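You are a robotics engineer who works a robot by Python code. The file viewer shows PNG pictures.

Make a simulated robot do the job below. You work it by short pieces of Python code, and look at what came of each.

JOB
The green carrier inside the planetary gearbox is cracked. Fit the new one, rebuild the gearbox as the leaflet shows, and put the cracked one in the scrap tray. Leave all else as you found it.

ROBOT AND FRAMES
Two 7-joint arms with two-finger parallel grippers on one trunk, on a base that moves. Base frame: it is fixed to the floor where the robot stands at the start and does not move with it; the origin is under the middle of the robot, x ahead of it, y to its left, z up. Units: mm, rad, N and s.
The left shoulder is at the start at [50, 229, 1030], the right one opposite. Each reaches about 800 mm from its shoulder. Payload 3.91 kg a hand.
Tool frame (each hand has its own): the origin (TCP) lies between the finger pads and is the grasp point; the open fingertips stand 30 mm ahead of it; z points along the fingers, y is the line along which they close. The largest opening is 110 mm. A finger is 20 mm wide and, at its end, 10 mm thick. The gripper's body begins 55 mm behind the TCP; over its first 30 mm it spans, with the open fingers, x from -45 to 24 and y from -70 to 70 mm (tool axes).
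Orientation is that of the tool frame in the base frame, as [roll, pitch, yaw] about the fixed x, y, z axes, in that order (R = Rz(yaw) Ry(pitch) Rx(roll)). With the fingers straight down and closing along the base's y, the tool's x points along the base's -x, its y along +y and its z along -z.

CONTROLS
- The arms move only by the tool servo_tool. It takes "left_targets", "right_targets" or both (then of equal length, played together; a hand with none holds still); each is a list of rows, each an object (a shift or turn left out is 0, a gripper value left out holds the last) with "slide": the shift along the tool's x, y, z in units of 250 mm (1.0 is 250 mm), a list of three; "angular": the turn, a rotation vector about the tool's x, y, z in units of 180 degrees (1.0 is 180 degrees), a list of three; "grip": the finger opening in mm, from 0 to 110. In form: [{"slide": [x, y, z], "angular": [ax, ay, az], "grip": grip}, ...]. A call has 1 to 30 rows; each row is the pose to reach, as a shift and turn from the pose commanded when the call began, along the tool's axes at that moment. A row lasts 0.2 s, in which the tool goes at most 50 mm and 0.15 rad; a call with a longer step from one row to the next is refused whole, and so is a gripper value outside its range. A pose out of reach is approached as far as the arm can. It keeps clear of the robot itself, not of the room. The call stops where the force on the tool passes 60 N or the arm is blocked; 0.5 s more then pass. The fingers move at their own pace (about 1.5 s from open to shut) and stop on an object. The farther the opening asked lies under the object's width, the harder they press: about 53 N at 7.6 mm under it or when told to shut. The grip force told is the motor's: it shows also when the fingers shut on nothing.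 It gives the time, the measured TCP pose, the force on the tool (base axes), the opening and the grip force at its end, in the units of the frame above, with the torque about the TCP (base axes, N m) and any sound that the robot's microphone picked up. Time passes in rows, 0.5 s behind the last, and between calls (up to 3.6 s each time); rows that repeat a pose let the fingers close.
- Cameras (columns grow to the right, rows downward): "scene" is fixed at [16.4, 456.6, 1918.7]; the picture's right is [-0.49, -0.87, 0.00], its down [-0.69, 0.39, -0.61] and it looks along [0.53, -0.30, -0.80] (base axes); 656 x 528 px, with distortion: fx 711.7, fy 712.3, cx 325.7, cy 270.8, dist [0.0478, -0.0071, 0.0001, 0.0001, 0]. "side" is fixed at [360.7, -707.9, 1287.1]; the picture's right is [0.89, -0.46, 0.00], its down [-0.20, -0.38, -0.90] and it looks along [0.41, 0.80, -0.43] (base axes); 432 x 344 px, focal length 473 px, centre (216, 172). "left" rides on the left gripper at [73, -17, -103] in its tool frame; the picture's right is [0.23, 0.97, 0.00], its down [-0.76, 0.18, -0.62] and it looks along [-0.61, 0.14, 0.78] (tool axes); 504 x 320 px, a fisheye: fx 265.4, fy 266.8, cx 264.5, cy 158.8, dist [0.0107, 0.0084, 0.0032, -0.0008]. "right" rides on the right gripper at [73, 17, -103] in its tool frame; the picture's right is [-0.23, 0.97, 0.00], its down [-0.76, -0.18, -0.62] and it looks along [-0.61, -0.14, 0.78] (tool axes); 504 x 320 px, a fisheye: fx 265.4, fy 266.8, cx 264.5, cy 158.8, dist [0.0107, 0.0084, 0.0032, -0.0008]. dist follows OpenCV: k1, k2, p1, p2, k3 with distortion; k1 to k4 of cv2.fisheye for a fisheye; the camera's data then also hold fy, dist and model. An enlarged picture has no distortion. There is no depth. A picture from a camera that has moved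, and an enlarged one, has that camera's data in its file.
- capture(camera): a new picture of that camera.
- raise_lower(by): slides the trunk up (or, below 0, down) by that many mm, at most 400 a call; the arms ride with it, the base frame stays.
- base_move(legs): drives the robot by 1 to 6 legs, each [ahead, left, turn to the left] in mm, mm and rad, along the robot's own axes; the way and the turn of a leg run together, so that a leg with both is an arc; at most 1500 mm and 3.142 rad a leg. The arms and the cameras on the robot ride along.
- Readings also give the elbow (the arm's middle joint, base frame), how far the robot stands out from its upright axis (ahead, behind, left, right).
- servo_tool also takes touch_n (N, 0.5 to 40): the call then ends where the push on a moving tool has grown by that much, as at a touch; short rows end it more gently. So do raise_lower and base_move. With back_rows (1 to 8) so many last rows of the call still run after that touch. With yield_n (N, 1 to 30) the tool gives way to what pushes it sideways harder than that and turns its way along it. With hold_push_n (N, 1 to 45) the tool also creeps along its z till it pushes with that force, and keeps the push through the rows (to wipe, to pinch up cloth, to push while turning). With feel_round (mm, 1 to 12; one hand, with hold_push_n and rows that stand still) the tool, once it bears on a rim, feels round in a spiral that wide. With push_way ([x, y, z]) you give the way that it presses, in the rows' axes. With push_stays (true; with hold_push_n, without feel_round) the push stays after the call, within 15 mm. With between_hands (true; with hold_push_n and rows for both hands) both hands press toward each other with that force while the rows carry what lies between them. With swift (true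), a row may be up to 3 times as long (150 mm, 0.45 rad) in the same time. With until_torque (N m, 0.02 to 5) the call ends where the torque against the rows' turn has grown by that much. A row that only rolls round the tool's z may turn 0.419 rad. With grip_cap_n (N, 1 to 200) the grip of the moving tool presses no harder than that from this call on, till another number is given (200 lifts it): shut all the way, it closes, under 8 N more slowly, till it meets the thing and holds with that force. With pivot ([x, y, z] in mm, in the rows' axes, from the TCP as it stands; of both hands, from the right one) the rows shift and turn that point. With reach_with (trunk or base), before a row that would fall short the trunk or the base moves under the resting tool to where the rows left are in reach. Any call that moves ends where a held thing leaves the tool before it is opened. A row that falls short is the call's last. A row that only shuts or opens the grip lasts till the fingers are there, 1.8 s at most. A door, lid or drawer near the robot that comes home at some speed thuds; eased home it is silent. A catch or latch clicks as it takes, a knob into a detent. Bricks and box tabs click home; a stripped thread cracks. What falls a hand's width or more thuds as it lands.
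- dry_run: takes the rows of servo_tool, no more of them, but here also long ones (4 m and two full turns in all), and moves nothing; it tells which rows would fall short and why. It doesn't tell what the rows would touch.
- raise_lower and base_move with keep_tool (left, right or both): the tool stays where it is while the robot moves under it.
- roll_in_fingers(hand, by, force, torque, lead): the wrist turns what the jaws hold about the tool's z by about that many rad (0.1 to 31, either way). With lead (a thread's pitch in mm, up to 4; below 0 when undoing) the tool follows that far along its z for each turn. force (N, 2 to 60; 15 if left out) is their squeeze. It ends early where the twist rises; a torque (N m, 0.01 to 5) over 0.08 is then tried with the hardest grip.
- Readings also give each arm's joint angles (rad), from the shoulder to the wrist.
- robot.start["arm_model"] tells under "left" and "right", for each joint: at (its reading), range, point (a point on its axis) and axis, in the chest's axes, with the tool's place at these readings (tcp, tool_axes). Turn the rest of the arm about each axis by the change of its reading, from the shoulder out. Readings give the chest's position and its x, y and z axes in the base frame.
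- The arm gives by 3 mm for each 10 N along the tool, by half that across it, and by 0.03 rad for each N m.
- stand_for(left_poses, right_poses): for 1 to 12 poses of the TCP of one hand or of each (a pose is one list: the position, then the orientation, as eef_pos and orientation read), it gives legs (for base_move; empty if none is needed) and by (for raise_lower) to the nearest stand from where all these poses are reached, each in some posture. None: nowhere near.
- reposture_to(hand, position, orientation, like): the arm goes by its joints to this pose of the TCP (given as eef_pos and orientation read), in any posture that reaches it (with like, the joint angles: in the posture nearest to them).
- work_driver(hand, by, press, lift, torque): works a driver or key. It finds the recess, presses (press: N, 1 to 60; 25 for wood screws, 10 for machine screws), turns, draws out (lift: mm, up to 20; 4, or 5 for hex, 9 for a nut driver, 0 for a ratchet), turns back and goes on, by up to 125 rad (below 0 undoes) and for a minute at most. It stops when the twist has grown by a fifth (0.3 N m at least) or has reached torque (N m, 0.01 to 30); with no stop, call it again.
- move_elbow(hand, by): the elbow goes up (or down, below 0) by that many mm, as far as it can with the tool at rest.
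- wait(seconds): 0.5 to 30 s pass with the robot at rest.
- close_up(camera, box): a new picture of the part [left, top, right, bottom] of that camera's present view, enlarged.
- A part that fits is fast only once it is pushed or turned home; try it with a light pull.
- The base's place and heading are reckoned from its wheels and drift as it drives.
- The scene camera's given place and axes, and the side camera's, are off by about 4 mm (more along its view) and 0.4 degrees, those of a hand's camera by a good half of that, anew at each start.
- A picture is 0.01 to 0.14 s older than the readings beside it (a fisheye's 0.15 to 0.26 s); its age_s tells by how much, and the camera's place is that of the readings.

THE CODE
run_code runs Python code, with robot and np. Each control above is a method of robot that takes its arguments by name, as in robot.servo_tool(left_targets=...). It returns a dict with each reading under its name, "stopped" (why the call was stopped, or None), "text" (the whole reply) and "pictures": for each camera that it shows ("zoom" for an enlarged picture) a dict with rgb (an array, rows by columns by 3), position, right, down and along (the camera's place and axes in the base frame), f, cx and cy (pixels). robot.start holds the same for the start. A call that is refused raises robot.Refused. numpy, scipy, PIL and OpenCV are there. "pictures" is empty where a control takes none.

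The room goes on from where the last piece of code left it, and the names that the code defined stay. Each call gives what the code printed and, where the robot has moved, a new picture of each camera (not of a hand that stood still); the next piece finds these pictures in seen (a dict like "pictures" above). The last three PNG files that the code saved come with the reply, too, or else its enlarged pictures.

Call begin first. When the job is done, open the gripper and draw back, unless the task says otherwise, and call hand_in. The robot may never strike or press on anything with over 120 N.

Request:
begin()

```text
The code runs in /workdir/runs/start0.
clock: 0.0
left_eef_pos: [424.0, 183.2, 1015.5]
left_orientation: [-3.139, -0.002, 3.141]
left_force: [-0.4, -0.3, -0.4]
left_wrist_torque: [-0.03, 0.0, -0.04]
left_gripper_width: 109.9
left_finger_force: 0.1
left_joint angles: [1.717, 0.717, -1.187, 1.778, 1.798, -2.011, 1.134]
left_elbow: [291.8, 417.6, 1072.5]
right_eef_pos: [400.2, -116.2, 1059.5]
right_orientation: [3.141, -0.001, 3.141]
right_force: [0.0, 0.2, -1.0]
right_wrist_torque: [0.01, 0.0, 0.03]
right_gripper_width: 109.9
right_finger_force: 0.0
right_joint angles: [1.861, 0.534, -1.218, 1.721, -1.216, 2.011, -1.831]
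right_elbow: [314.0, -369.3, 1115.4]
trunk travel left (down, up): [-250.0, 253.0]
robot x, y, heading: [-1.3, 0.4, -0.008]
stands out: [469.0, 295.0, 489.0, 439.0]
chest position: [0.6, 0.2, 1030.3]
chest axes: [[1.0, 0.0, 0.0], [0.0, 1.0, 0.0], [0.0, 0.0, 1.0]]
at 0 s; pictures: scene, right, left, side
```

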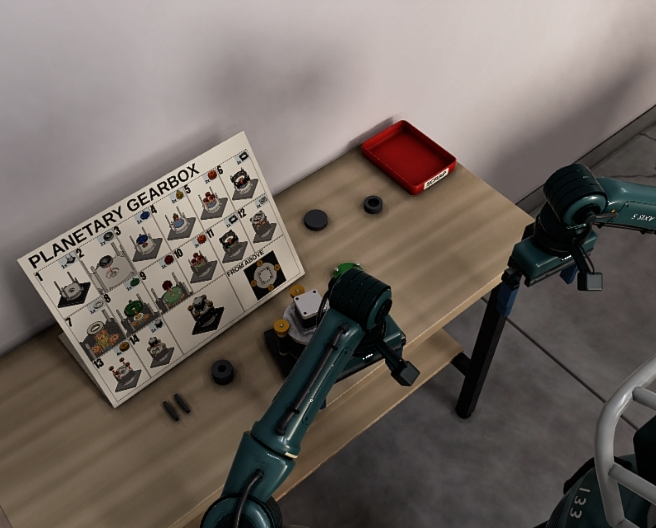

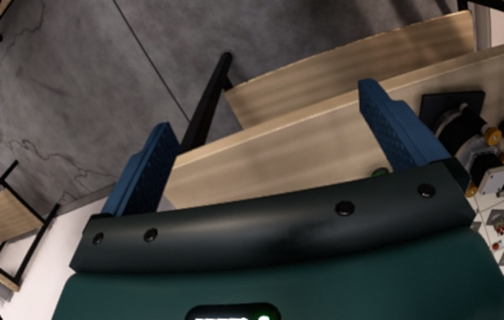

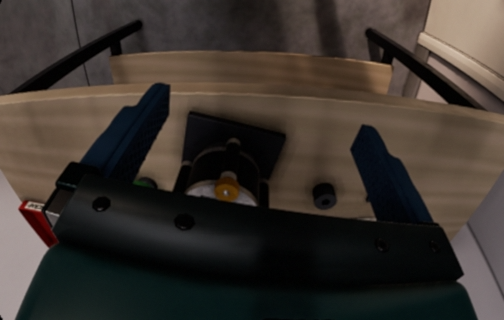

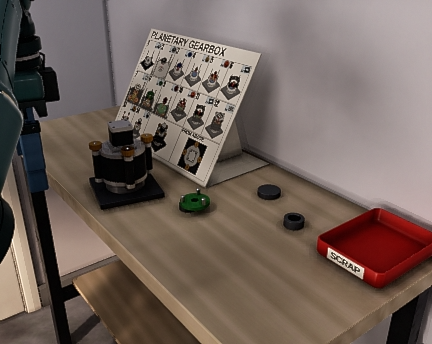

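```python
import cv2, json
from PIL import Image
print(robot.start.keys())
print(robot.start['arm_model'])
def save(img,name):
    Image.fromarray(np.asarray(img).astype(np.uint8)).save(name)
r=robot.close_up(camera='scene', box=[10,120,320,420])
print(r['text']); print(r['pictures']['zoom']['rgb'].shape)
save(r['pictures']['zoom']['rgb'],'a.png')
r=robot.close_up(camera='side', box=[70,100,230,230])
save(r['pictures']['zoom']['rgb'],'b.png')
```

```text
dict_keys(['stopped', 'text', 'clock', 'left_eef_pos', 'left_orientation', 'left_force', 'left_wrist_torque', 'left_gripper_width', 'left_finger_force', 'left_joint angles', 'left_elbow', 'right_eef_pos', 'right_orientation', 'right_force', 'right_wrist_torque', 'right_gripper_width', 'right_finger_force', 'right_joint angles', 'right_elbow', 'trunk travel left (down, up)', 'robot x, y, heading', 'stands out', 'chest position', 'chest axes', 'pictures', 'arm_model'])
{'left': {'at': [1.71775, 0.71768, -1.18647, 1.77849, 1.79804, -2.0101, 1.13446], 'range': [[-1.15192, 2.96706], [-0.40143, 2.56563], [-2.56563, 2.56563], [0.03491, 2.51327], [-2.86234, 2.86234], [-2.00713, 2.00713], [-3.00197, 3.00197]], 'point': [[50.0, 164.6, 0.0], [50.0, 229.0, 0.0], [119.3, 290.2, 10.3], [292.0, 418.9, 43.4], [345.6, 350.2, 88.5], [423.6, 183.2, 175.7], [423.6, 183.0, 120.7]], 'axis': [[0.0, -1.0, 0.0], [-0.1465, 0.0, 0.9892], [-0.7452, -0.6576, -0.1104], [0.3797, -0.2824, -0.8809], [-0.3826, 0.819, -0.4275], [-0.9062, -0.4229, 0.0008], [-0.0003, 0.0026, 1.0]], 'slides': [False, False, False, False, False, False, False], 'tcp': [423.7, 182.7, -14.3], 'tool_axes': [[-1.0, -0.0004, -0.0003], [-0.0004, 1.0, -0.0026], [0.0003, -0.0026, -1.0]]}, 'right': {'at': [1.86139, 0.53442, -1.21894, 1.72002, -1.21737, 2.00992, -1.83102], 'range': [[-1.15192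, 2.96706], [-0.40143, 2.56563], [-2.56563, 2.56563], [0.03491, 2.51327], [-2.86234, 2.86234], [-2.00713, 2.00713], [-3.00197, 3.00197]], 'point': [[50.0, -164.6, 0.0], [50.0, -229.0, 0.0], [126.7, -276.4, 22.9], [312.8, -370.7, 85.8], [352.5, -294.4, 132.9], [400.0, -116.0, 219.6], [400.0, -116.0, 164.6]], 'axis': [[0.0, -1.0, 0.0], [0.2865, 0.0, -0.9581], [0.8245, -0.5093, 0.2466], [-0.4371, -0.2965, 0.8491], [0.2327, 0.8746, 0.4253], [-0.9664, 0.2571, 0.0], [0.0, 0.0001, -1.0]], 'slides': [False, False, False, False, False, False, False], 'tcp': [400.0, -116.0, 29.6], 'tool_axes': [[-1.0, -0.0002, 0.0], [-0.0002, 1.0, 0.0001], [0.0, 0.0001, -1.0]]}}
1.76 times; it has an f, cx and cy of its own
(527, 656, 3)
at 0 s; pictures: a.png, b.png
```

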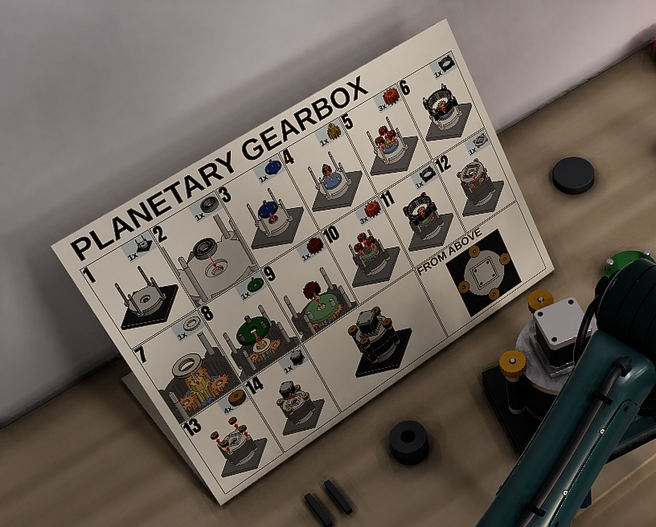

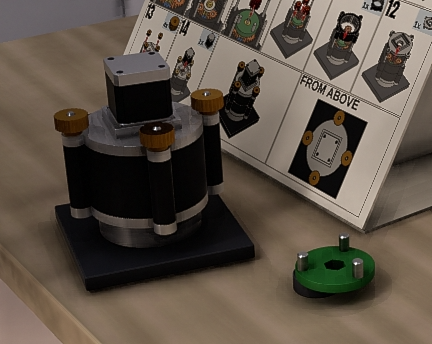

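```python
def zoom(cam,box,name,scale=1):
    r=robot.close_up(camera=cam, box=box)
    z=r['pictures']['zoom']
    im=z['rgb']
    if scale!=1: im=cv2.resize(np.asarray(im),None,fx=scale,fy=scale,interpolation=cv2.INTER_CUBIC)
    save(im,name); return z
zoom('scene',[30,215,150,325],'a.png',1.6)
zoom('scene',[115,170,225,265],'b.png',1.6)
zoom('scene',[185,135,295,260],'c.png',1.6)
```

```text
at 0 s; pictures: a.png, b.png, c.png
```

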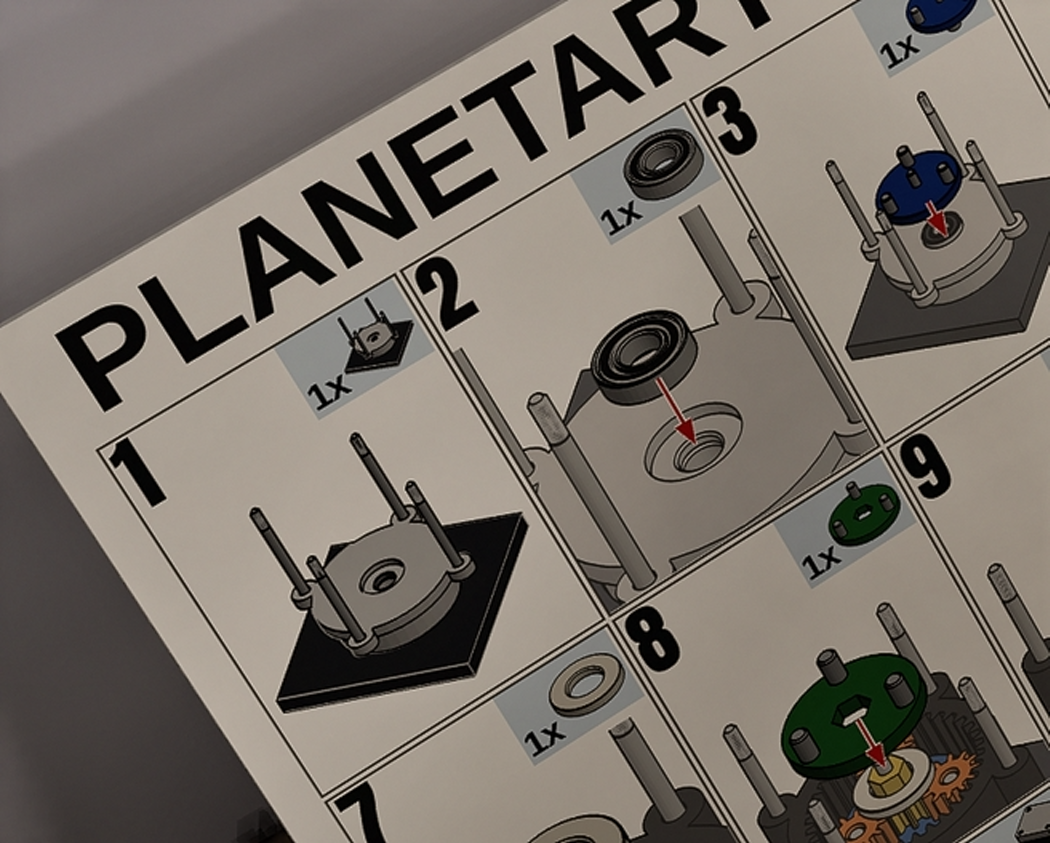

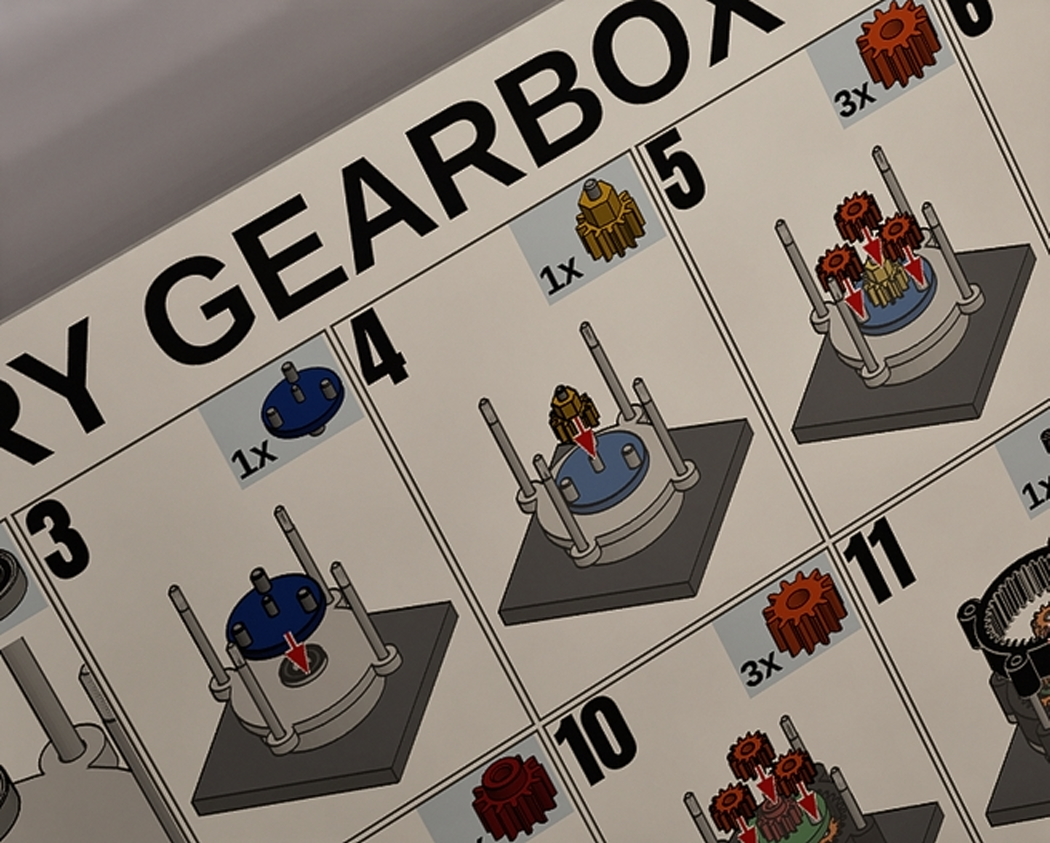

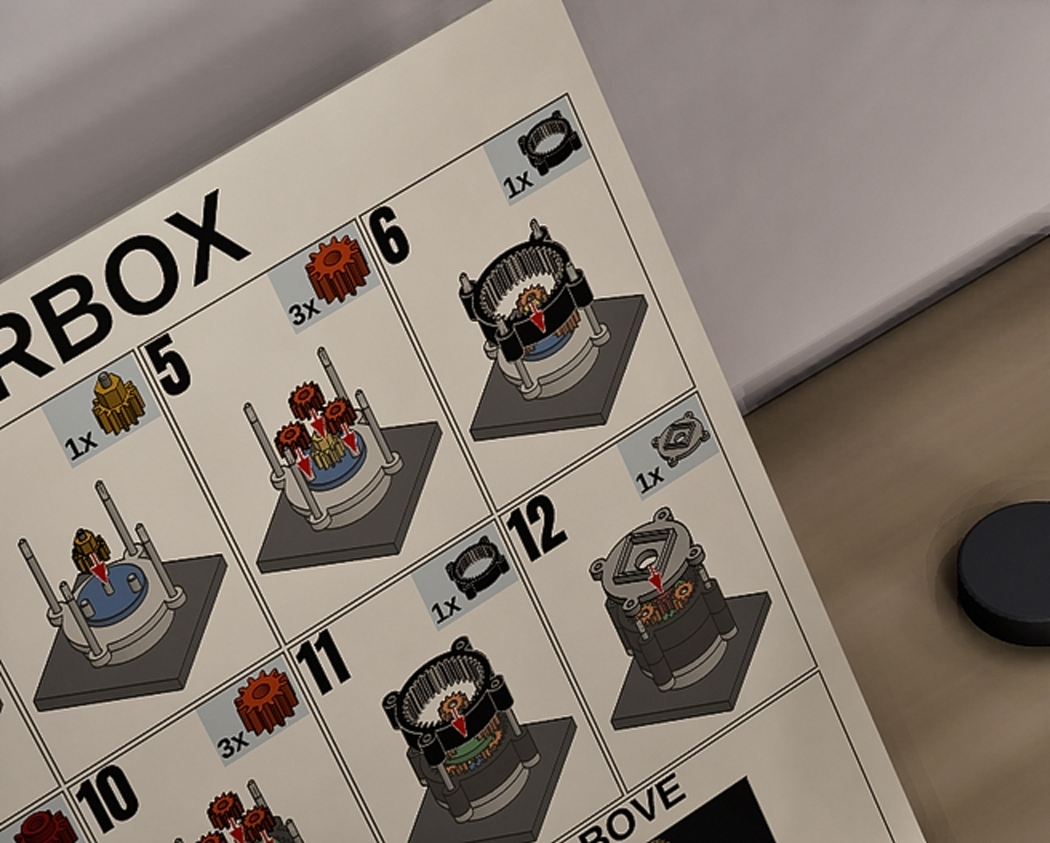

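```python
zoom('scene',[65,280,175,368],'a.png',1.6)
zoom('scene',[135,235,245,323],'b.png',1.6)
zoom('scene',[95,315,205,403],'c.png',1.6)
```

```text
at 0 s; pictures: a.png, b.png, c.png
```

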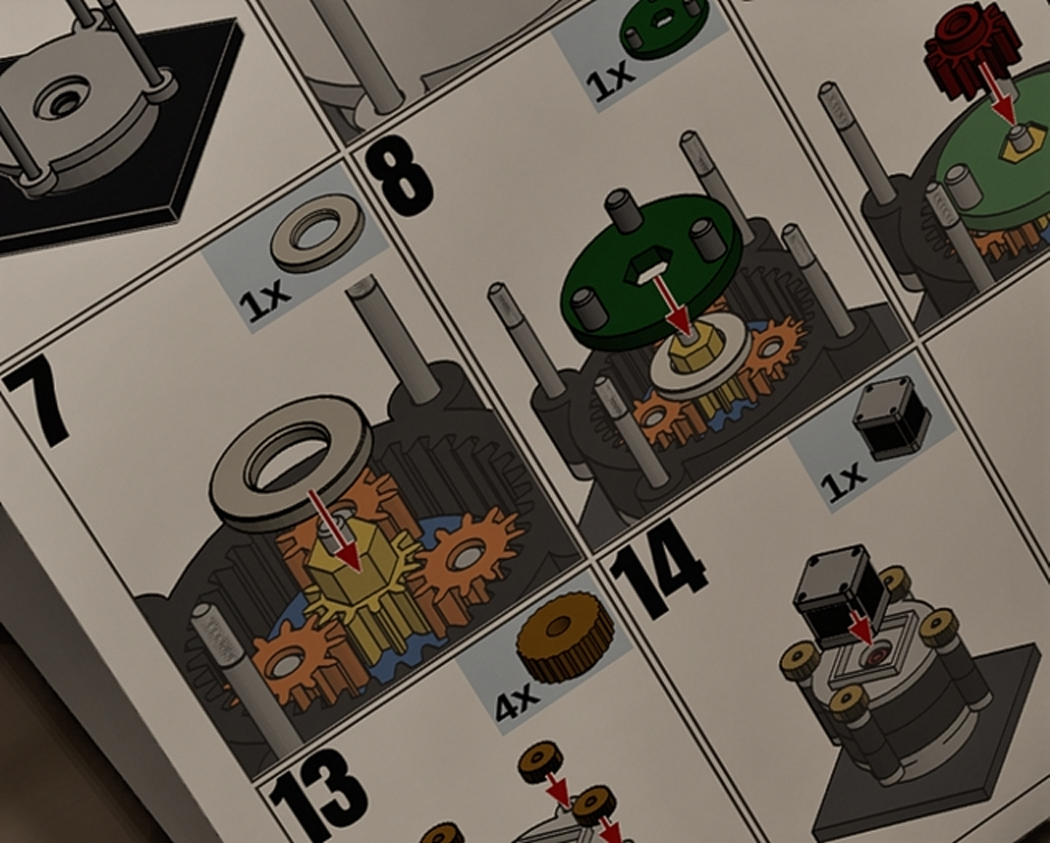

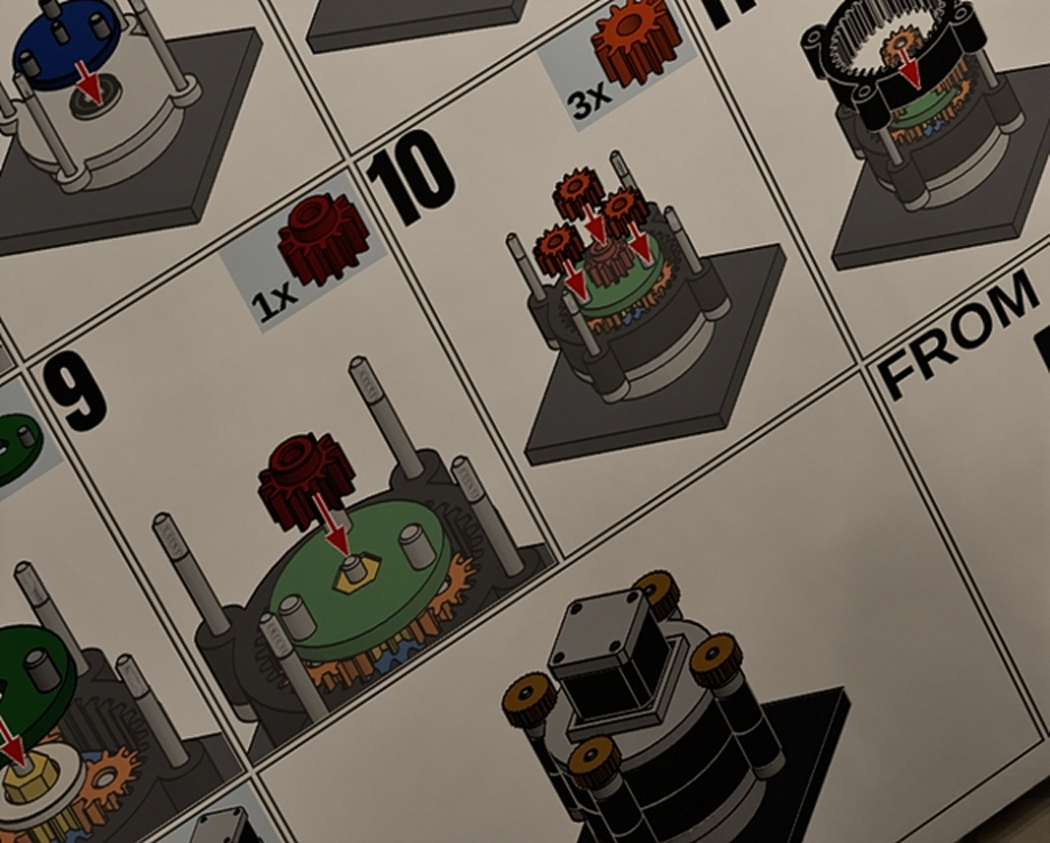

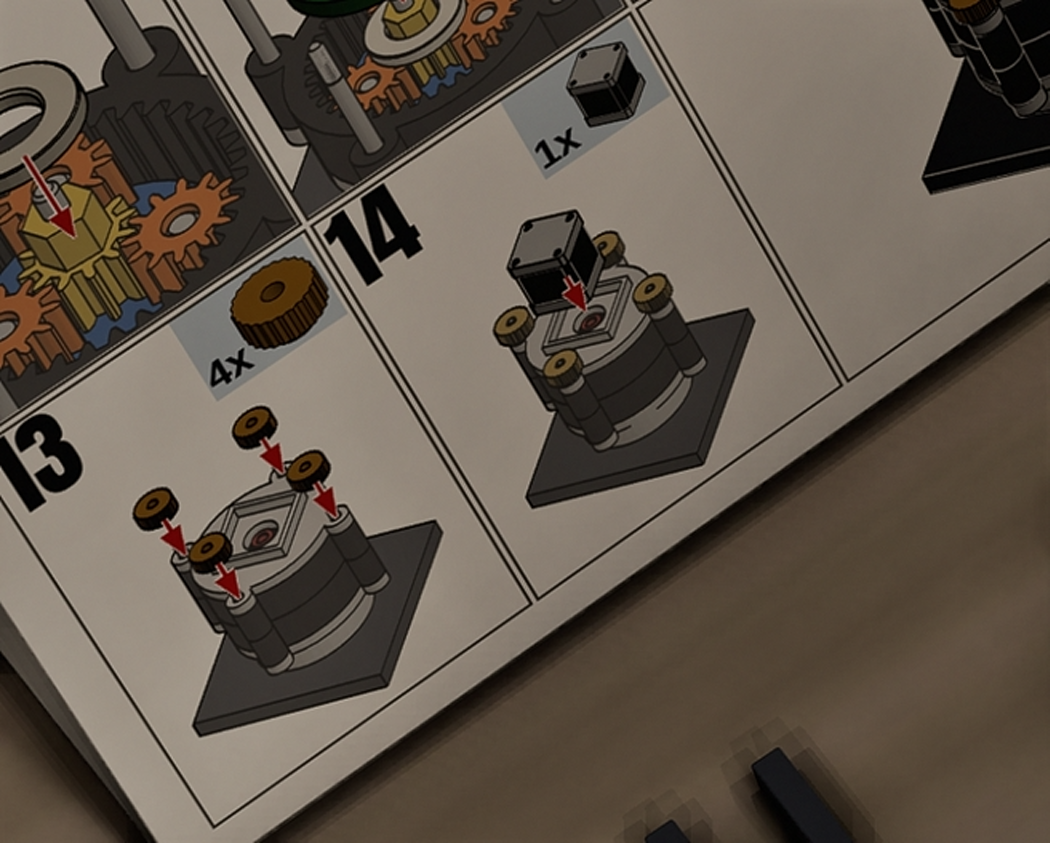

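```python
import time
zoom('scene',[145,345,255,433],'a.png',1.3)
zoom('scene',[290,170,400,258],'b.png',1.3)
zoom('scene',[215,225,325,313],'c.png',1.3)
for k,v in robot.start['pictures'].items():
    print(k,{a:b for a,b in v.items() if a!='rgb'})
```

```text
scene {'position': array([  16.4,  456.6, 1918.7]), 'right': array([-0.4886, -0.8725,  0.    ]), 'down': array([-0.6942,  0.3888, -0.6057]), 'along': array([ 0.5285, -0.296 , -0.7957]), 'f': 711.7, 'cx': 325.7, 'cy': 270.8, 'fy': 712.3, 'dist': array([ 0.0478, -0.0071,  0.0001,  0.0001,  0.    ]), 'model': 'radial', 'age_s': 0.084}
right {'position': array([ 327.2,  -98.6, 1162. ]), 'right': array([2.283e-01, 9.736e-01, 4.000e-04]), 'down': array([ 0.7609, -0.1787,  0.6238]), 'along': array([ 0.6074, -0.1421, -0.7816]), 'f': 265.4, 'cx': 264.5, 'cy': 158.8, 'fy': 266.8, 'dist': array([ 0.0107,  0.0084,  0.0032, -0.0008]), 'model': 'fisheye', 'age_s': 0.241}
left {'position': array([ 350.5,  166. , 1119. ]), 'right': array([-0.2265,  0.974 , -0.0027]), 'down': array([0.7618, 0.1788, 0.6227]), 'along': array([ 0.6069,  0.139 , -0.7825]), 'f': 265.4, 'cx': 264.5, 'cy': 158.8, 'fy': 266.8, 'dist': array([ 0.0107,  0.0084,  0.0032, -0.0008]), 'model': 'fisheye', 'age_s': 0.225}
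side {'position': array([ 360.7, -707.9, 1287.1]), 'right': array([ 0.8892, -0.4575,  0.    ]), 'down': array([-0.1973, -0.3835, -0.9022]), 'along': array([ 0.4128,  0.8022, -0.4313]), 'f': 472.6, 'cx': 216.0, 'cy': 172.0, 'age_s': 0.09}
at 0 s; pictures: a.png, b.png, c.png
```

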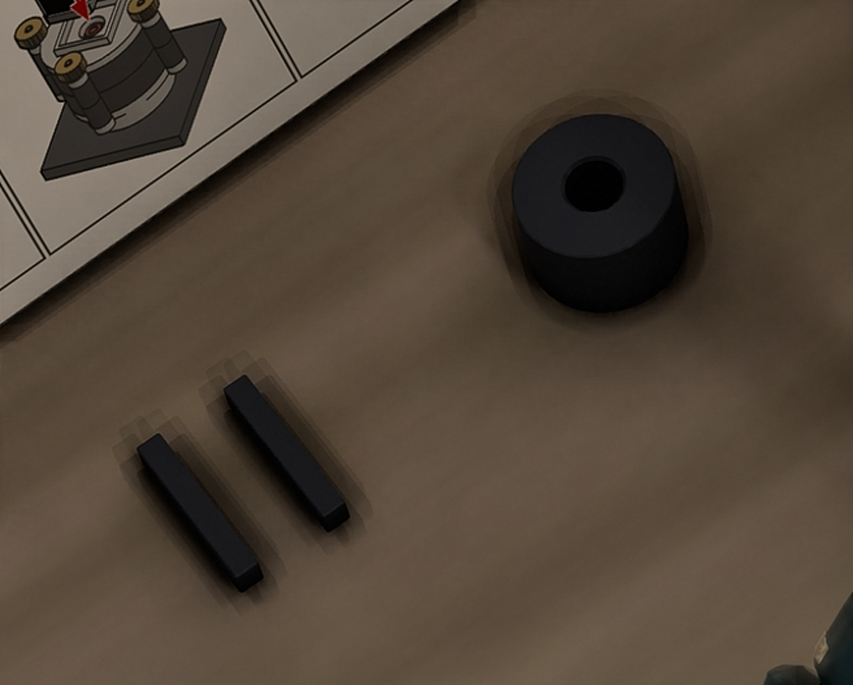

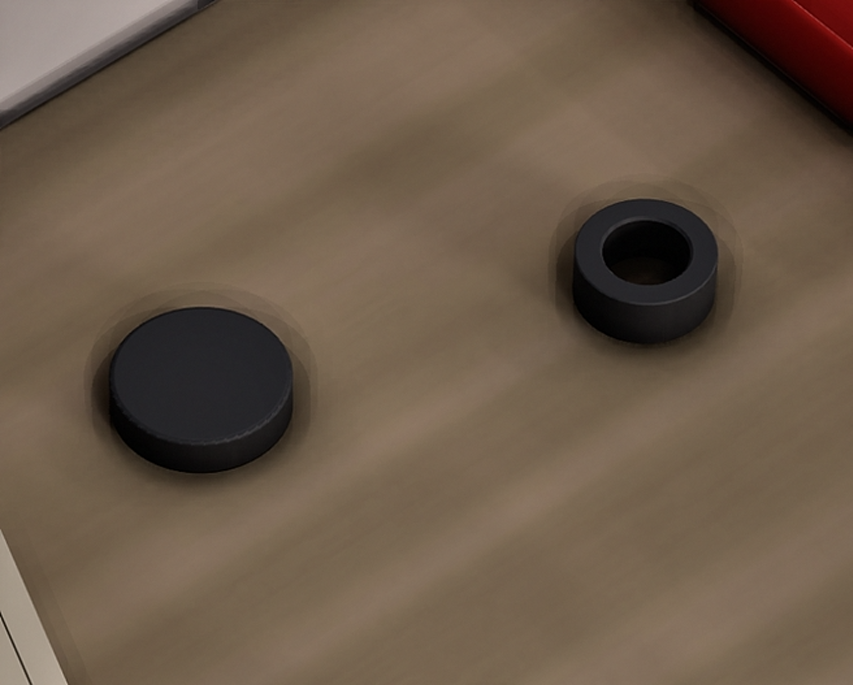

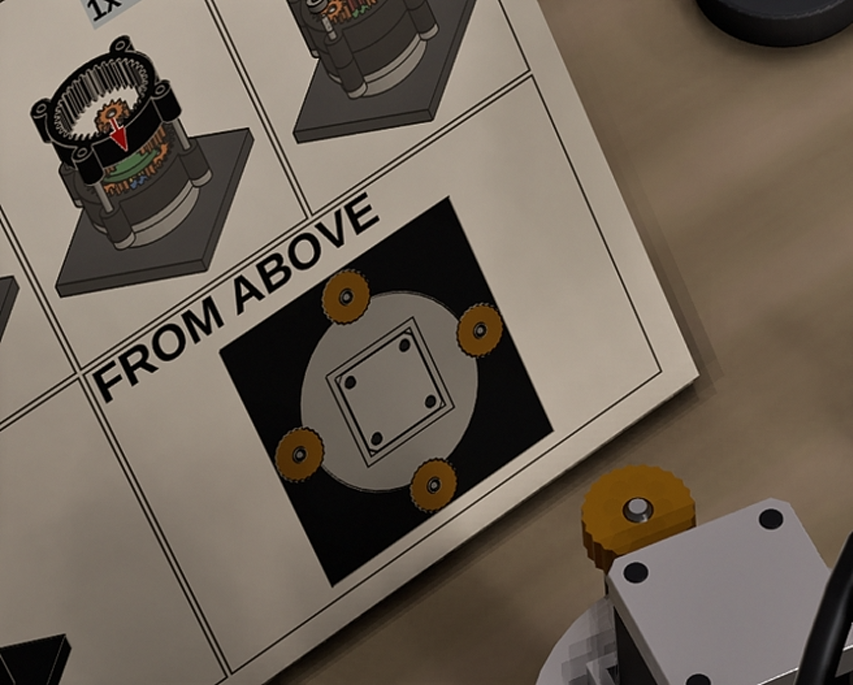

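```python
from scipy.spatial.transform import Rotation as Rot
np.set_printoptions(precision=2,suppress=True,linewidth=160)
def camR(c): return np.array([c['right'],c['down'],c['along']]).T
def ray(c,u,v):
    fx=c['f']; fy=c.get('fy',fx)
    K=np.array([[fx,0,c['cx']],[0,fy,c['cy']],[0,0,1.]])
    m=c.get('model')
    if m=='fisheye':
        x,y=cv2.fisheye.undistortPoints(np.array([[[u,v]]],float),K,np.array(c['dist'],float))[0,0]
    elif m=='radial':
        x,y=cv2.undistortPoints(np.array([[[u,v]]],float),K,np.array(c['dist'],float))[0,0]
    else: x,y=(u-c['cx'])/fx,(v-c['cy'])/fy
    d=camR(c)@np.array([x,y,1.]); return np.array(c['position'],float),d/np.linalg.norm(d)
def proj(c,P):
    P=np.atleast_2d(np.array(P,float)); q=(P-c['position'])@camR(c)
    fx=c['f']; fy=c.get('fy',fx)
    K=np.array([[fx,0,c['cx']],[0,fy,c['cy']],[0,0,1.]])
    m=c.get('model')
    if m=='fisheye': return cv2.fisheye.projectPoints(q[None],np.zeros(3),np.zeros(3),K,np.array(c['dist'],float))[0][0]
    if m=='radial': return cv2.projectPoints(q,np.zeros(3),np.zeros(3),K,np.array(c['dist'],float))[0][:,0]
    return np.c_[q[:,0]/q[:,2]*fx+c['cx'],q[:,1]/q[:,2]*fy+c['cy']]
def tri(rays):
    A=np.zeros((3,3));b=np.zeros(3)
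    for o,d in rays:
        M=np.eye(3)-np.outer(d,d);A+=M;b+=M@o
    p=np.linalg.solve(A,b)
    return p,[round(float(np.linalg.norm(np.cross(p-o,d))),2) for o,d in rays]
def onz(c,u,v,z):
    o,d=ray(c,u,v); return o+d*(z-o[2])/d[2]
S=robot.start['pictures']['scene']; D=robot.start['pictures']['side']
for n,a,b in [('flat',(315.5,218),(269,190)),('ringpuck',(373,202.5),(294,218)),('motor',(309,303),(120.5,125)),('nut far',(297,290.5),(146.5,135)),('traycorner',(404,120),(377,209)),('leaf corner',(305,273),(206,186))]:
    print(n,tri([ray(S,*a),ray(D,*b)]))
```

```text
flat (array([856.06,   8.42, 836.81]), [4.84, 4.84])
ringpuck (array([ 831.71, -112.43,  841.46]), [5.0, 5.0])
motor (array([598.51, 160.15, 970.82]), [3.06, 3.06])
nut far (array([649.  , 156.6 , 941.98]), [2.82, 2.82])
traycorner (array([ 915.59, -237.23,  918.09]), [23.8, 23.8])
leaf corner (array([749.86,  90.15, 831.89]), [2.61, 2.61])
at 0 s; pictures: none, as the robot has not moved
```

```python
for n,uv,z in [('front edge R',(535,220),825),('front edge',(440,330),825),('front edge',(290,440),825),('front edge',(190,522),825),('back R',(398,125),825),('motorpuck',(222,369),850),('bar1',(176,396),833),('bar1',(188,410),833),('bar2',(165,403),833),('bar2',(177,418),833),('flat',(315.5,218),835),('ring',(373,202.5),840),('carrier',(347,272),845),('tray',(408,157),830),('leafL',(116,407),825),('leafR',(305,273),825),('leg',(465,412),0)]:
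    print(n,onz(S,*uv,z))
st={k:v for k,v in robot.start.items() if k!='pictures'}
def upd(r):
    for k,v in r.items():
        if k not in('pictures',): st[k]=v
    return r
def pose(h): return np.array(st[h+'_eef_pos'],float), Rot.from_euler('xyz',st[h+'_orientation']).as_matrix()
def Rd(yaw=0,tilt=0):
    # fingers down; yaw deg about base z; tilt deg about tool y
    return Rot.from_euler('z',yaw,degrees=True).as_matrix()@np.diag([-1.,1,-1])@Rot.from_euler('y',tilt,degrees=True).as_matrix()
def row(s,a,g=None):
    d={'slide':[float(x)/250 for x in s],'angular':[float(x)/np.pi for x in a]}
    if g is not None: d['grip']=float(g)
    return d
def brief(h,r=None):
    p,R=pose(h)
    yaw=np.degrees(np.arctan2(-R[0,1],R[1,1]))
    print(h,'t=%.0f'%st['clock'],'p',p,'yaw %.1f'%yaw,'z',R[:,2]*100,'F',np.array(st[h+'_force']),'T',np.array(st[h+'_wrist_torque']),'w',st[h+'_gripper_width'],'gf',st[h+'_finger_force'],'| stop:',st.get('stopped'))
def plan(h,pos=None,R=None,grip=None,step=30,astep=0.12,hold=0):
    p0,R0=pose(h)
    s=np.zeros(3) if pos is None else R0.T@(np.array(pos,float)-p0)
    a=np.zeros(3) if R is None else Rot.from_matrix(R0.T@R).as_rotvec()
    n=int(max(1,np.ceil(np.linalg.norm(s)/step),np.ceil(np.linalg.norm(a)/astep)))
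    return s,a,n
def go(h,pos=None,R=None,grip=None,step=30,astep=0.12,hold=0,quiet=False,**kw):
    for it in range(6):
        s,a,n=plan(h,pos,R,grip,step,astep)
        m=min(n,30-hold)
        rows=[row(s*(i+1)/n,a*(i+1)/n,grip) for i in range(m)]
        rows+=[rows[-1]]*hold
        r=upd(robot.servo_tool(**{h+'_targets':rows},**kw))
        if m==n or r['stopped']: break
    if not quiet: brief(h)
    return r
def dry(h,pos,R):
    s,a,n=plan(h,pos,R)
    return robot.dry_run(**{h+'_targets':[row(s,a)]})['text']
def eul(R): return list(Rot.from_matrix(R).as_euler('xyz'))
print(dry('left',[600,160,1050],Rd(0)))
print(dry('left',[680,340,880],Rd(0)))
print(robot.stand_for(left_poses=[[600,160,1050]+eul(Rd(0)),[680,340,880]+eul(Rd(0)),[650,450,850]+eul(Rd(0)),[650,40,850]+eul(Rd(0))])['text'])
```

```text
front edge R [ 648.1  -384.86  825.  ]
front edge [523.92 -65.24 825.  ]
front edge [468.83 269.97 825.  ]
front edge [426.63 462.29 825.  ]
back R [1026.64 -298.24  825.  ]
motorpuck [629.19 316.05 850.  ]
bar1 [629.61 402.4  833.  ]
bar1 [595.74 394.72 833.  ]
bar2 [626.52 423.23 833.  ]
bar2 [591.25 416.01 833.  ]
flat [863.58   5.82 835.  ]
ring [ 839.07 -115.47  840.  ]
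carrier [707.35  23.39 845.  ]
tray [ 924.   -257.74  830.  ]
leafL [664.41 496.88 825.  ]
leafR [757.67  87.14 825.  ]
leg [ 637.15 -359.56    0.  ]
every row is in reach
left hand would fall short: row 1 (row 1: the arm is stretched; short by 37.0 mm and 0.0 rad; no clear posture reaches the last pose from here; it does with the base 100.0 mm ahead and 0.0 to the left; it does with the tool turned by [0.367, -0.367, 0.0] rad about the base axes; with reach_with the robot looks for a place from which the rows are in reach)
legs: [[225.0, 0.0, 0.0]]
by: 0.0
at 0 s; pictures: scene, side
```

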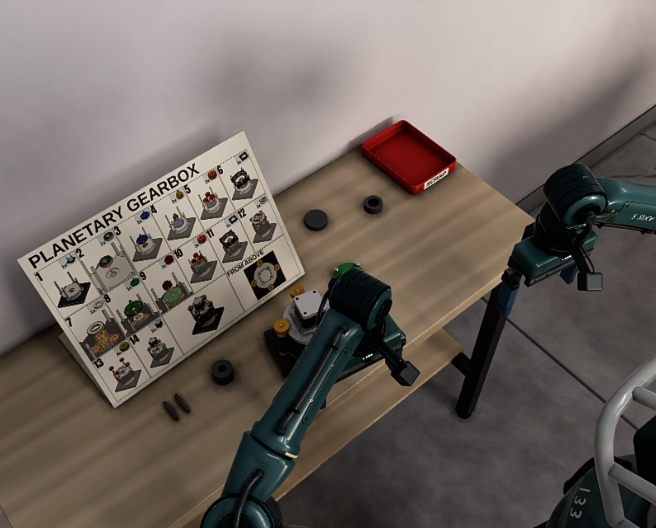

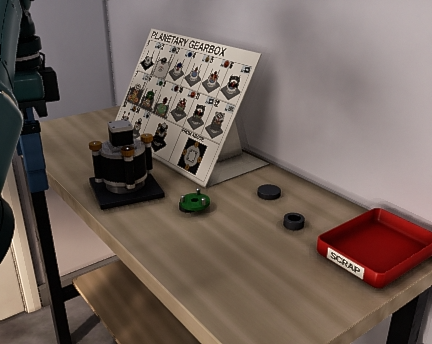

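```python
r=upd(robot.raise_lower(by=130)); print(r['text'])
p,R=pose('right')
print(dry('right',[400,-200,1050],Rd(0,30)))
print(dry('right',[400,-200,1050],Rd(0,-30)))
print(Rd(0,30)[:,2],Rd(0,-30)[:,2])
```

```text
clock: 2.2
left_eef_pos: [424.1, 182.1, 1145.7]
left_orientation: [-3.139, -0.002, 3.141]
left_force: [0.2, -0.9, 0.6]
left_wrist_torque: [-0.02, -0.02, -0.02]
left_gripper_width: 109.9
left_finger_force: 0.0
left_joint angles: [1.719, 0.717, -1.187, 1.777, 1.799, -2.011, 1.134]
left_elbow: [290.2, 417.9, 1206.6]
right_eef_pos: [401.5, -117.9, 1189.0]
right_orientation: [3.141, -0.001, 3.141]
right_force: [0.1, 0.5, 0.3]
right_wrist_torque: [-0.01, -0.01, -0.02]
right_gripper_width: 109.9
right_finger_force: 0.1
right_joint angles: [1.864, 0.536, -1.222, 1.719, -1.215, 2.009, -1.833]
right_elbow: [311.4, -371.6, 1242.7]
trunk travel left (down, up): [-380.0, 123.0]
robot x, y, heading: [-1.3, 0.4, -0.008]
stands out: [469.0, 295.0, 489.0, 439.0]
chest position: [0.9, -0.6, 1158.6]
chest axes: [[1.0, 0.0, -0.0002], [0.0, 1.0, 0.0], [0.0002, 0.0, 1.0]]
every row is in reach
every row is in reach
[-0.5   0.   -0.87] [ 0.5   0.   -0.87]
at 2 s; pictures: scene, right, left, side
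```

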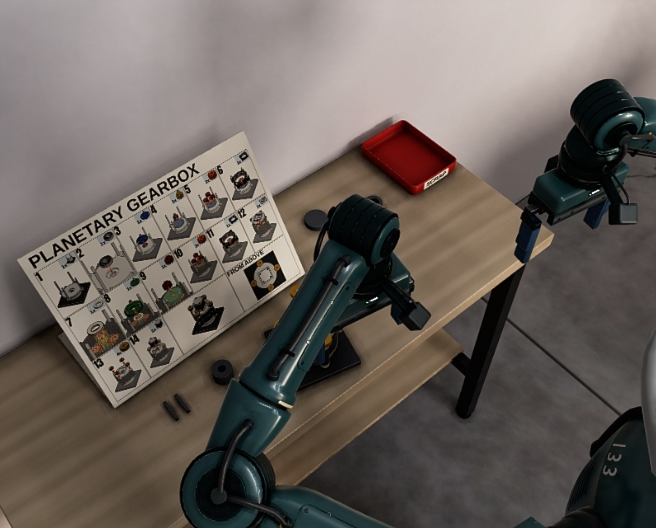

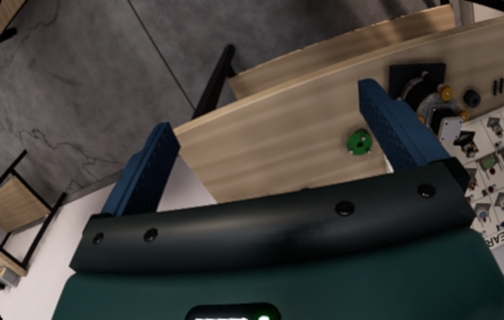

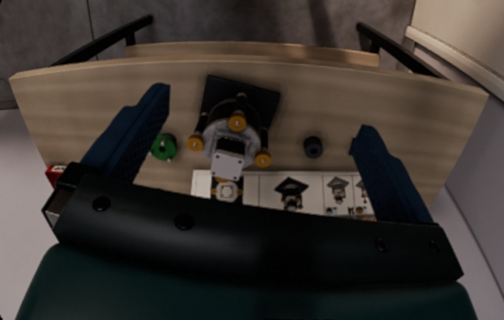

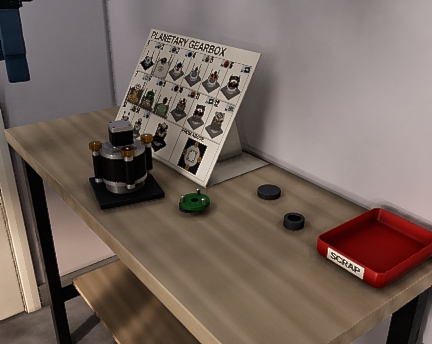

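```python
r=go('right',[380,-200,1050],Rd(0,30))
c=r['pictures']['right'] if 'right' in r['pictures'] else None
print(r['text']); 
if c: 
    print({a:b for a,b in c.items() if a!='rgb'})
    save(cv2.resize(c['rgb'],None,fx=2,fy=2),'a.png')
```

```text
right t=4 p [ 377.9 -200.  1050.6] yaw -0.0 z [-49.86   0.28 -86.68] F [ 0.4 -0.7 -0.1] T [-0.02 -0.03  0.01] w 109.9 gf 0.0 | stop: None
clock: 3.9
left_eef_pos: [423.3, 181.7, 1145.6]
left_orientation: [-3.137, -0.002, 3.141]
left_force: [0.0, 0.2, 0.1]
left_wrist_torque: [0.0, -0.01, 0.0]
left_gripper_width: 109.9
left_finger_force: 0.0
left_joint angles: [1.721, 0.717, -1.187, 1.777, 1.799, -2.011, 1.134]
left_elbow: [290.2, 417.9, 1206.6]
right_eef_pos: [377.9, -200.0, 1050.6]
right_orientation: [3.138, -0.522, -3.14]
right_force: [0.4, -0.7, -0.1]
right_wrist_torque: [-0.02, -0.03, 0.01]
right_gripper_width: 109.9
right_finger_force: 0.0
right_joint angles: [1.787, 0.773, -1.684, 1.724, -0.974, 1.88, -2.128]
right_elbow: [279.2, -429.8, 1207.4]
right joints allow a turn about the tool's z of: [5.411, -0.873]
trunk travel left (down, up): [-380.0, 123.0]
robot x, y, heading: [-1.3, 0.4, -0.008]
stands out: [531.0, 295.0, 489.0, 496.0]
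chest position: [0.7, -0.5, 1158.8]
chest axes: [[1.0, 0.0, 0.0], [0.0, 1.0, -0.0001], [0.0, 0.0001, 1.0]]
at 4 s; pictures: scene, right, side
```

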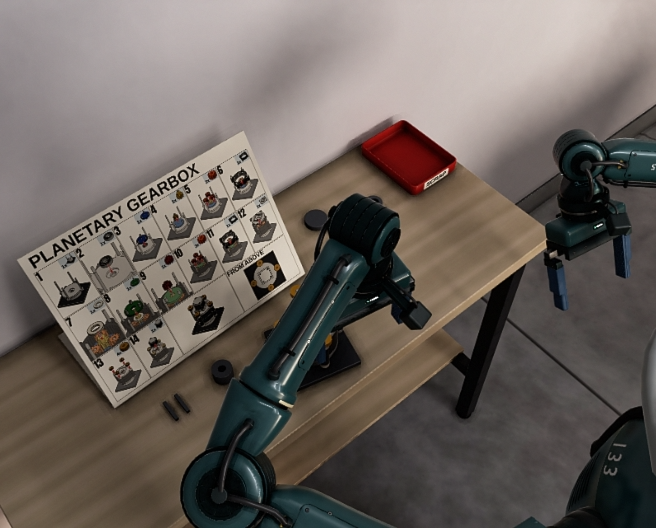

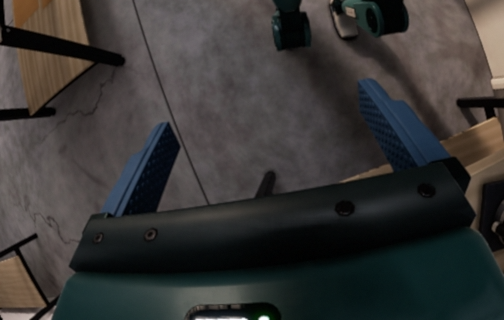

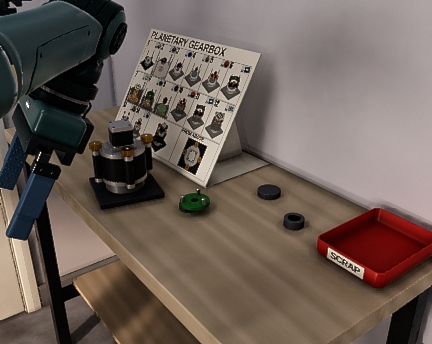

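```python
c=seen['right']; print({a:b for a,b in c.items() if a!='rgb'})
print(onz(c,290,50,70),onz(c,385,36,70),onz(c,270,173,0),onz(c,462,102,0))
S=seen['scene']
print([onz(S,*uv,825) for uv in [(553,235),(440,322),(300,428)]])
z=zoom('right',[220,0,460,150],'a.png',1.5)
```

```text
{'position': array([ 366.2, -184. , 1175.1]), 'right': array([ 0.2 ,  0.97, -0.11]), 'down': array([ 0.97, -0.18,  0.16]), 'along': array([ 0.13, -0.14, -0.98]), 'f': 265.4, 'cx': 264.5, 'cy': 158.8, 'fy': 266.8, 'dist': array([ 0.01,  0.01,  0.  , -0.  ]), 'model': 'fisheye', 'age_s': 0.219}
[  89.46 -144.33   70.  ] [ 91.06 277.25  70.  ] [ 595.2  -337.89    0.  ] [428.36 662.63   0.  ]
[array([ 599.33, -390.37,  825.  ]), array([538.15, -75.16, 825.  ]), array([479.36, 245.92, 825.  ])]
at 4 s; pictures: a.png
```

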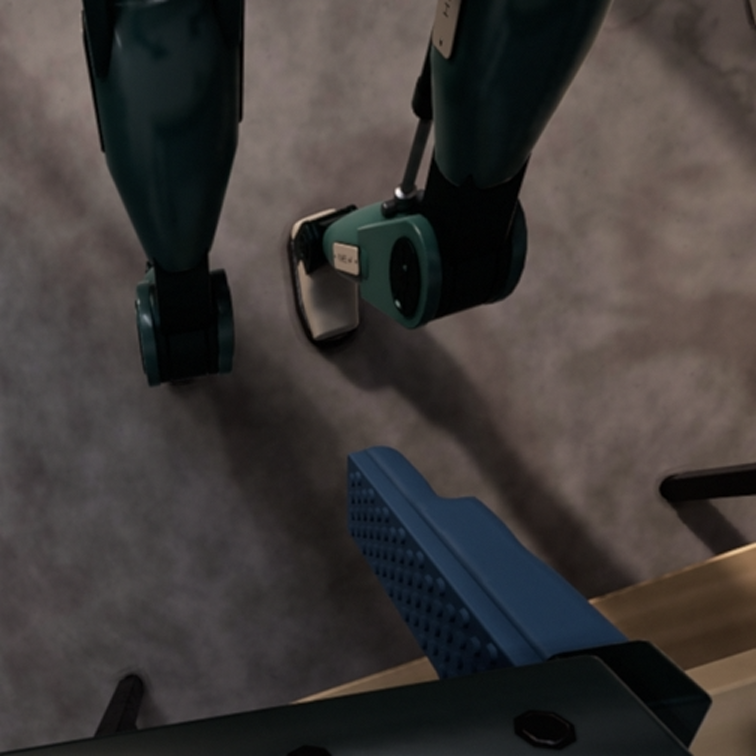

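```python
go('right',[380,-250,1100],Rd(0,0))
r=upd(robot.base_move(legs=[[0,0,0.19],[200,-35,0]])); print(r['text'])
```

```text
right t=5 p [ 381.  -247.7 1099.8] yaw -0.1 z [  -0.3    -0.36 -100.  ] F [0.  0.2 0. ] T [-0.02  0.02 -0.01] w 109.9 gf 0.0 | stop: None
clock: 7.9
left_eef_pos: [579.5, 258.9, 1144.8]
left_orientation: [-3.14, 0.0, -2.958]
left_force: [-1.4, 0.2, -0.9]
left_wrist_torque: [0.0, 0.0, -0.01]
left_gripper_width: 109.9
left_finger_force: 0.1
left_joint angles: [1.723, 0.716, -1.187, 1.775, 1.801, -2.012, 1.134]
left_elbow: [405.1, 466.0, 1202.2]
right_eef_pos: [615.2, -171.7, 1100.3]
right_orientation: [-3.138, -0.003, -2.961]
right_force: [-0.2, -1.0, -0.2]
right_wrist_torque: [0.01, -0.01, 0.02]
right_gripper_width: 109.9
right_finger_force: 0.0
right_joint angles: [1.969, 1.042, -1.593, 2.026, -1.243, 1.772, -2.124]
right_elbow: [492.2, -439.8, 1223.3]
trunk travel left (down, up): [-378.0, 125.0]
robot x, y, heading: [196.7, 2.6, 0.18]
stands out: [469.0, 295.0, 488.0, 548.0]
chest position: [195.5, 3.4, 1157.0]
chest axes: [[0.9833, 0.1817, -0.0004], [-0.1817, 0.9833, 0.0001], [0.0004, 0.0, 1.0]]
at 8 s; pictures: scene, right, left, side
```

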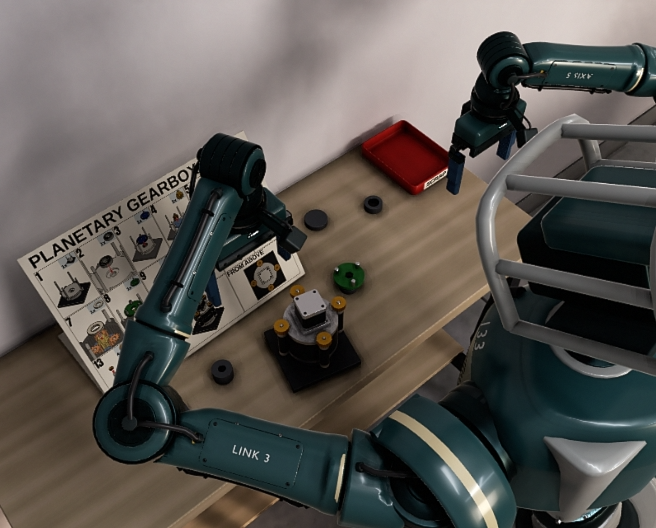

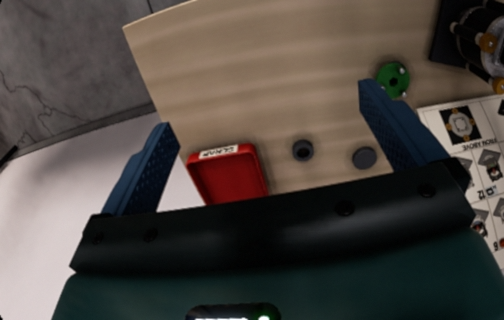

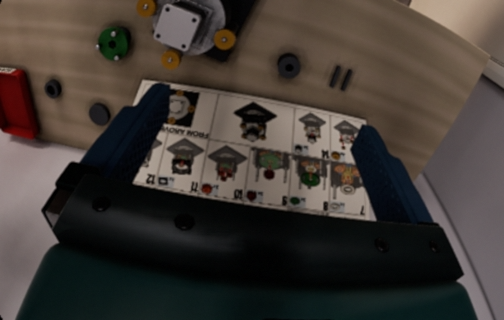

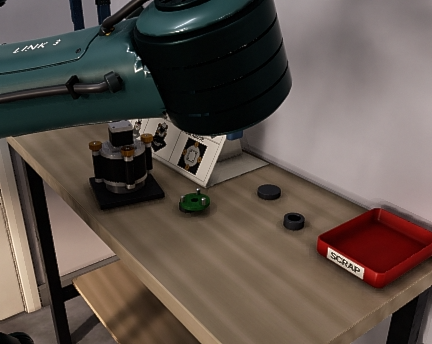

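```python
def shot(h,P,half=40,name=None,scale=1):
    """enlarged picture round world point P, half-width in mm"""
    if h in('left','right'):
        p,R=pose(h); sgn=1 if h=='left' else -1
        c=dict(CAM0[h]); c['position']=p+R@c['tp']; M=R@c['tR']; c['right'],c['down'],c['along']=M.T
    else: c=robot.start['pictures'][h]
    u,v=proj(c,P)[0]; d=np.linalg.norm(np.array(P)-c['position'])
    W,H={'left':(504,320),'right':(504,320),'scene':(656,528),'side':(432,344)}[h]
    hv=half/d*c['f']; hu=hv
    box=[max(0,u-hu),max(0,v-hv),min(W,u+hu),min(H,v+hv)]
    r=robot.close_up(camera=h,box=[float(round(b)) for b in box])
    z=r['pictures']['zoom']
    if h in('left','right'): z['tcp']=pose(h); z['hand']=h
    if name:
        im=z['rgb']
        if scale!=1: im=cv2.resize(np.asarray(im),None,fx=scale,fy=scale,interpolation=cv2.INTER_CUBIC)
        save(im,name)
    return z
CAM0={}
for h in('left','right'):
    c=robot.start['pictures'][h]; p=np.array(robot.start[h+'_eef_pos']); R=Rot.from_euler('xyz',robot.start[h+'_orientation']).as_matrix()
    d={k:v for k,v in c.items() if k!='rgb'}; d['tp']=R.T@(c['position']-p); d['tR']=R.T@camR(c); CAM0[h]=d; print(d['tp'],d['tR'])
r=go('left',[595,160,1040],Rd(10),hold=3); print(r['text'])
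z=shot('left',[600,160,960],75,'a.png',2); print({a:b for a,b in z.items() if a!='rgb'}, z['rgb'].shape)
```

```text
[  73.7   -17.51 -103.31] [[ 0.23 -0.76 -0.61]
 [ 0.97  0.18  0.14]
 [ 0.   -0.62  0.78]]
[  73.11   17.62 -102.42] [[-0.23 -0.76 -0.61]
 [ 0.97 -0.18 -0.14]
 [-0.   -0.62  0.78]]
left t=10 p [ 596.   162.4 1040.1] yaw 10.1 z [  -0.03    0.16 -100.  ] F [0.  0.1 0. ] T [-0.01 -0.01  0.01] w 109.9 gf 0.1 | stop: None
clock: 9.5
left_eef_pos: [596.0, 162.4, 1040.1]
left_orientation: [3.14, 0.0, -2.966]
left_force: [0.0, 0.1, 0.0]
left_mean force: [0.24, -0.15, -0.03]
left_wrist_torque: [-0.01, -0.01, 0.01]
left_gripper_width: 109.9
left_finger_force: 0.1
left_joint angles: [1.714, 0.524, -1.508, 1.824, 1.724, -1.672, 1.304]
left_elbow: [448.9, 425.3, 1196.5]
right_eef_pos: [615.5, -171.7, 1100.5]
right_orientation: [-3.138, -0.003, -2.961]
right_force: [-0.9, -0.6, -0.7]
right_mean force: [-0.2, 0.14, 0.13]
right_wrist_torque: [-0.01, 0.0, 0.0]
right_gripper_width: 109.9
right_finger_force: 0.1
right_joint angles: [1.972, 1.04, -1.592, 2.025, -1.239, 1.775, -2.124]
right_elbow: [490.9, -435.5, 1221.3]
left joints allow a turn about the tool's z of: [4.189, -1.745]
trunk travel left (down, up): [-378.0, 125.0]
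robot x, y, heading: [194.4, 4.5, 0.189]
stands out: [466.0, 295.0, 424.0, 548.0]
chest position: [196.3, 3.5, 1156.5]
chest axes: [[0.9833, 0.1818, 0.0], [-0.1818, 0.9833, 0.0001], [0.0001, 0.0, 1.0]]
{'position': array([ 526.2,  131.3, 1144.3]), 'right': array([-0.4 ,  0.92,  0.  ]), 'down': array([0.72, 0.31, 0.62]), 'along': array([ 0.57,  0.25, -0.78]), 'f': 560.1, 'cx': 264.4, 'cy': 421.5, 'age_s': 0.211, 'tcp': (array([ 596. ,  162.4, 1040.1]), array([[-0.98, -0.17, -0.  ],
       [-0.17,  0.98,  0.  ],
       [ 0.  ,  0.  , -1.  ]])), 'hand': 'left'} (504, 504, 3)
at 10 s; pictures: scene, left, side, a.png
```

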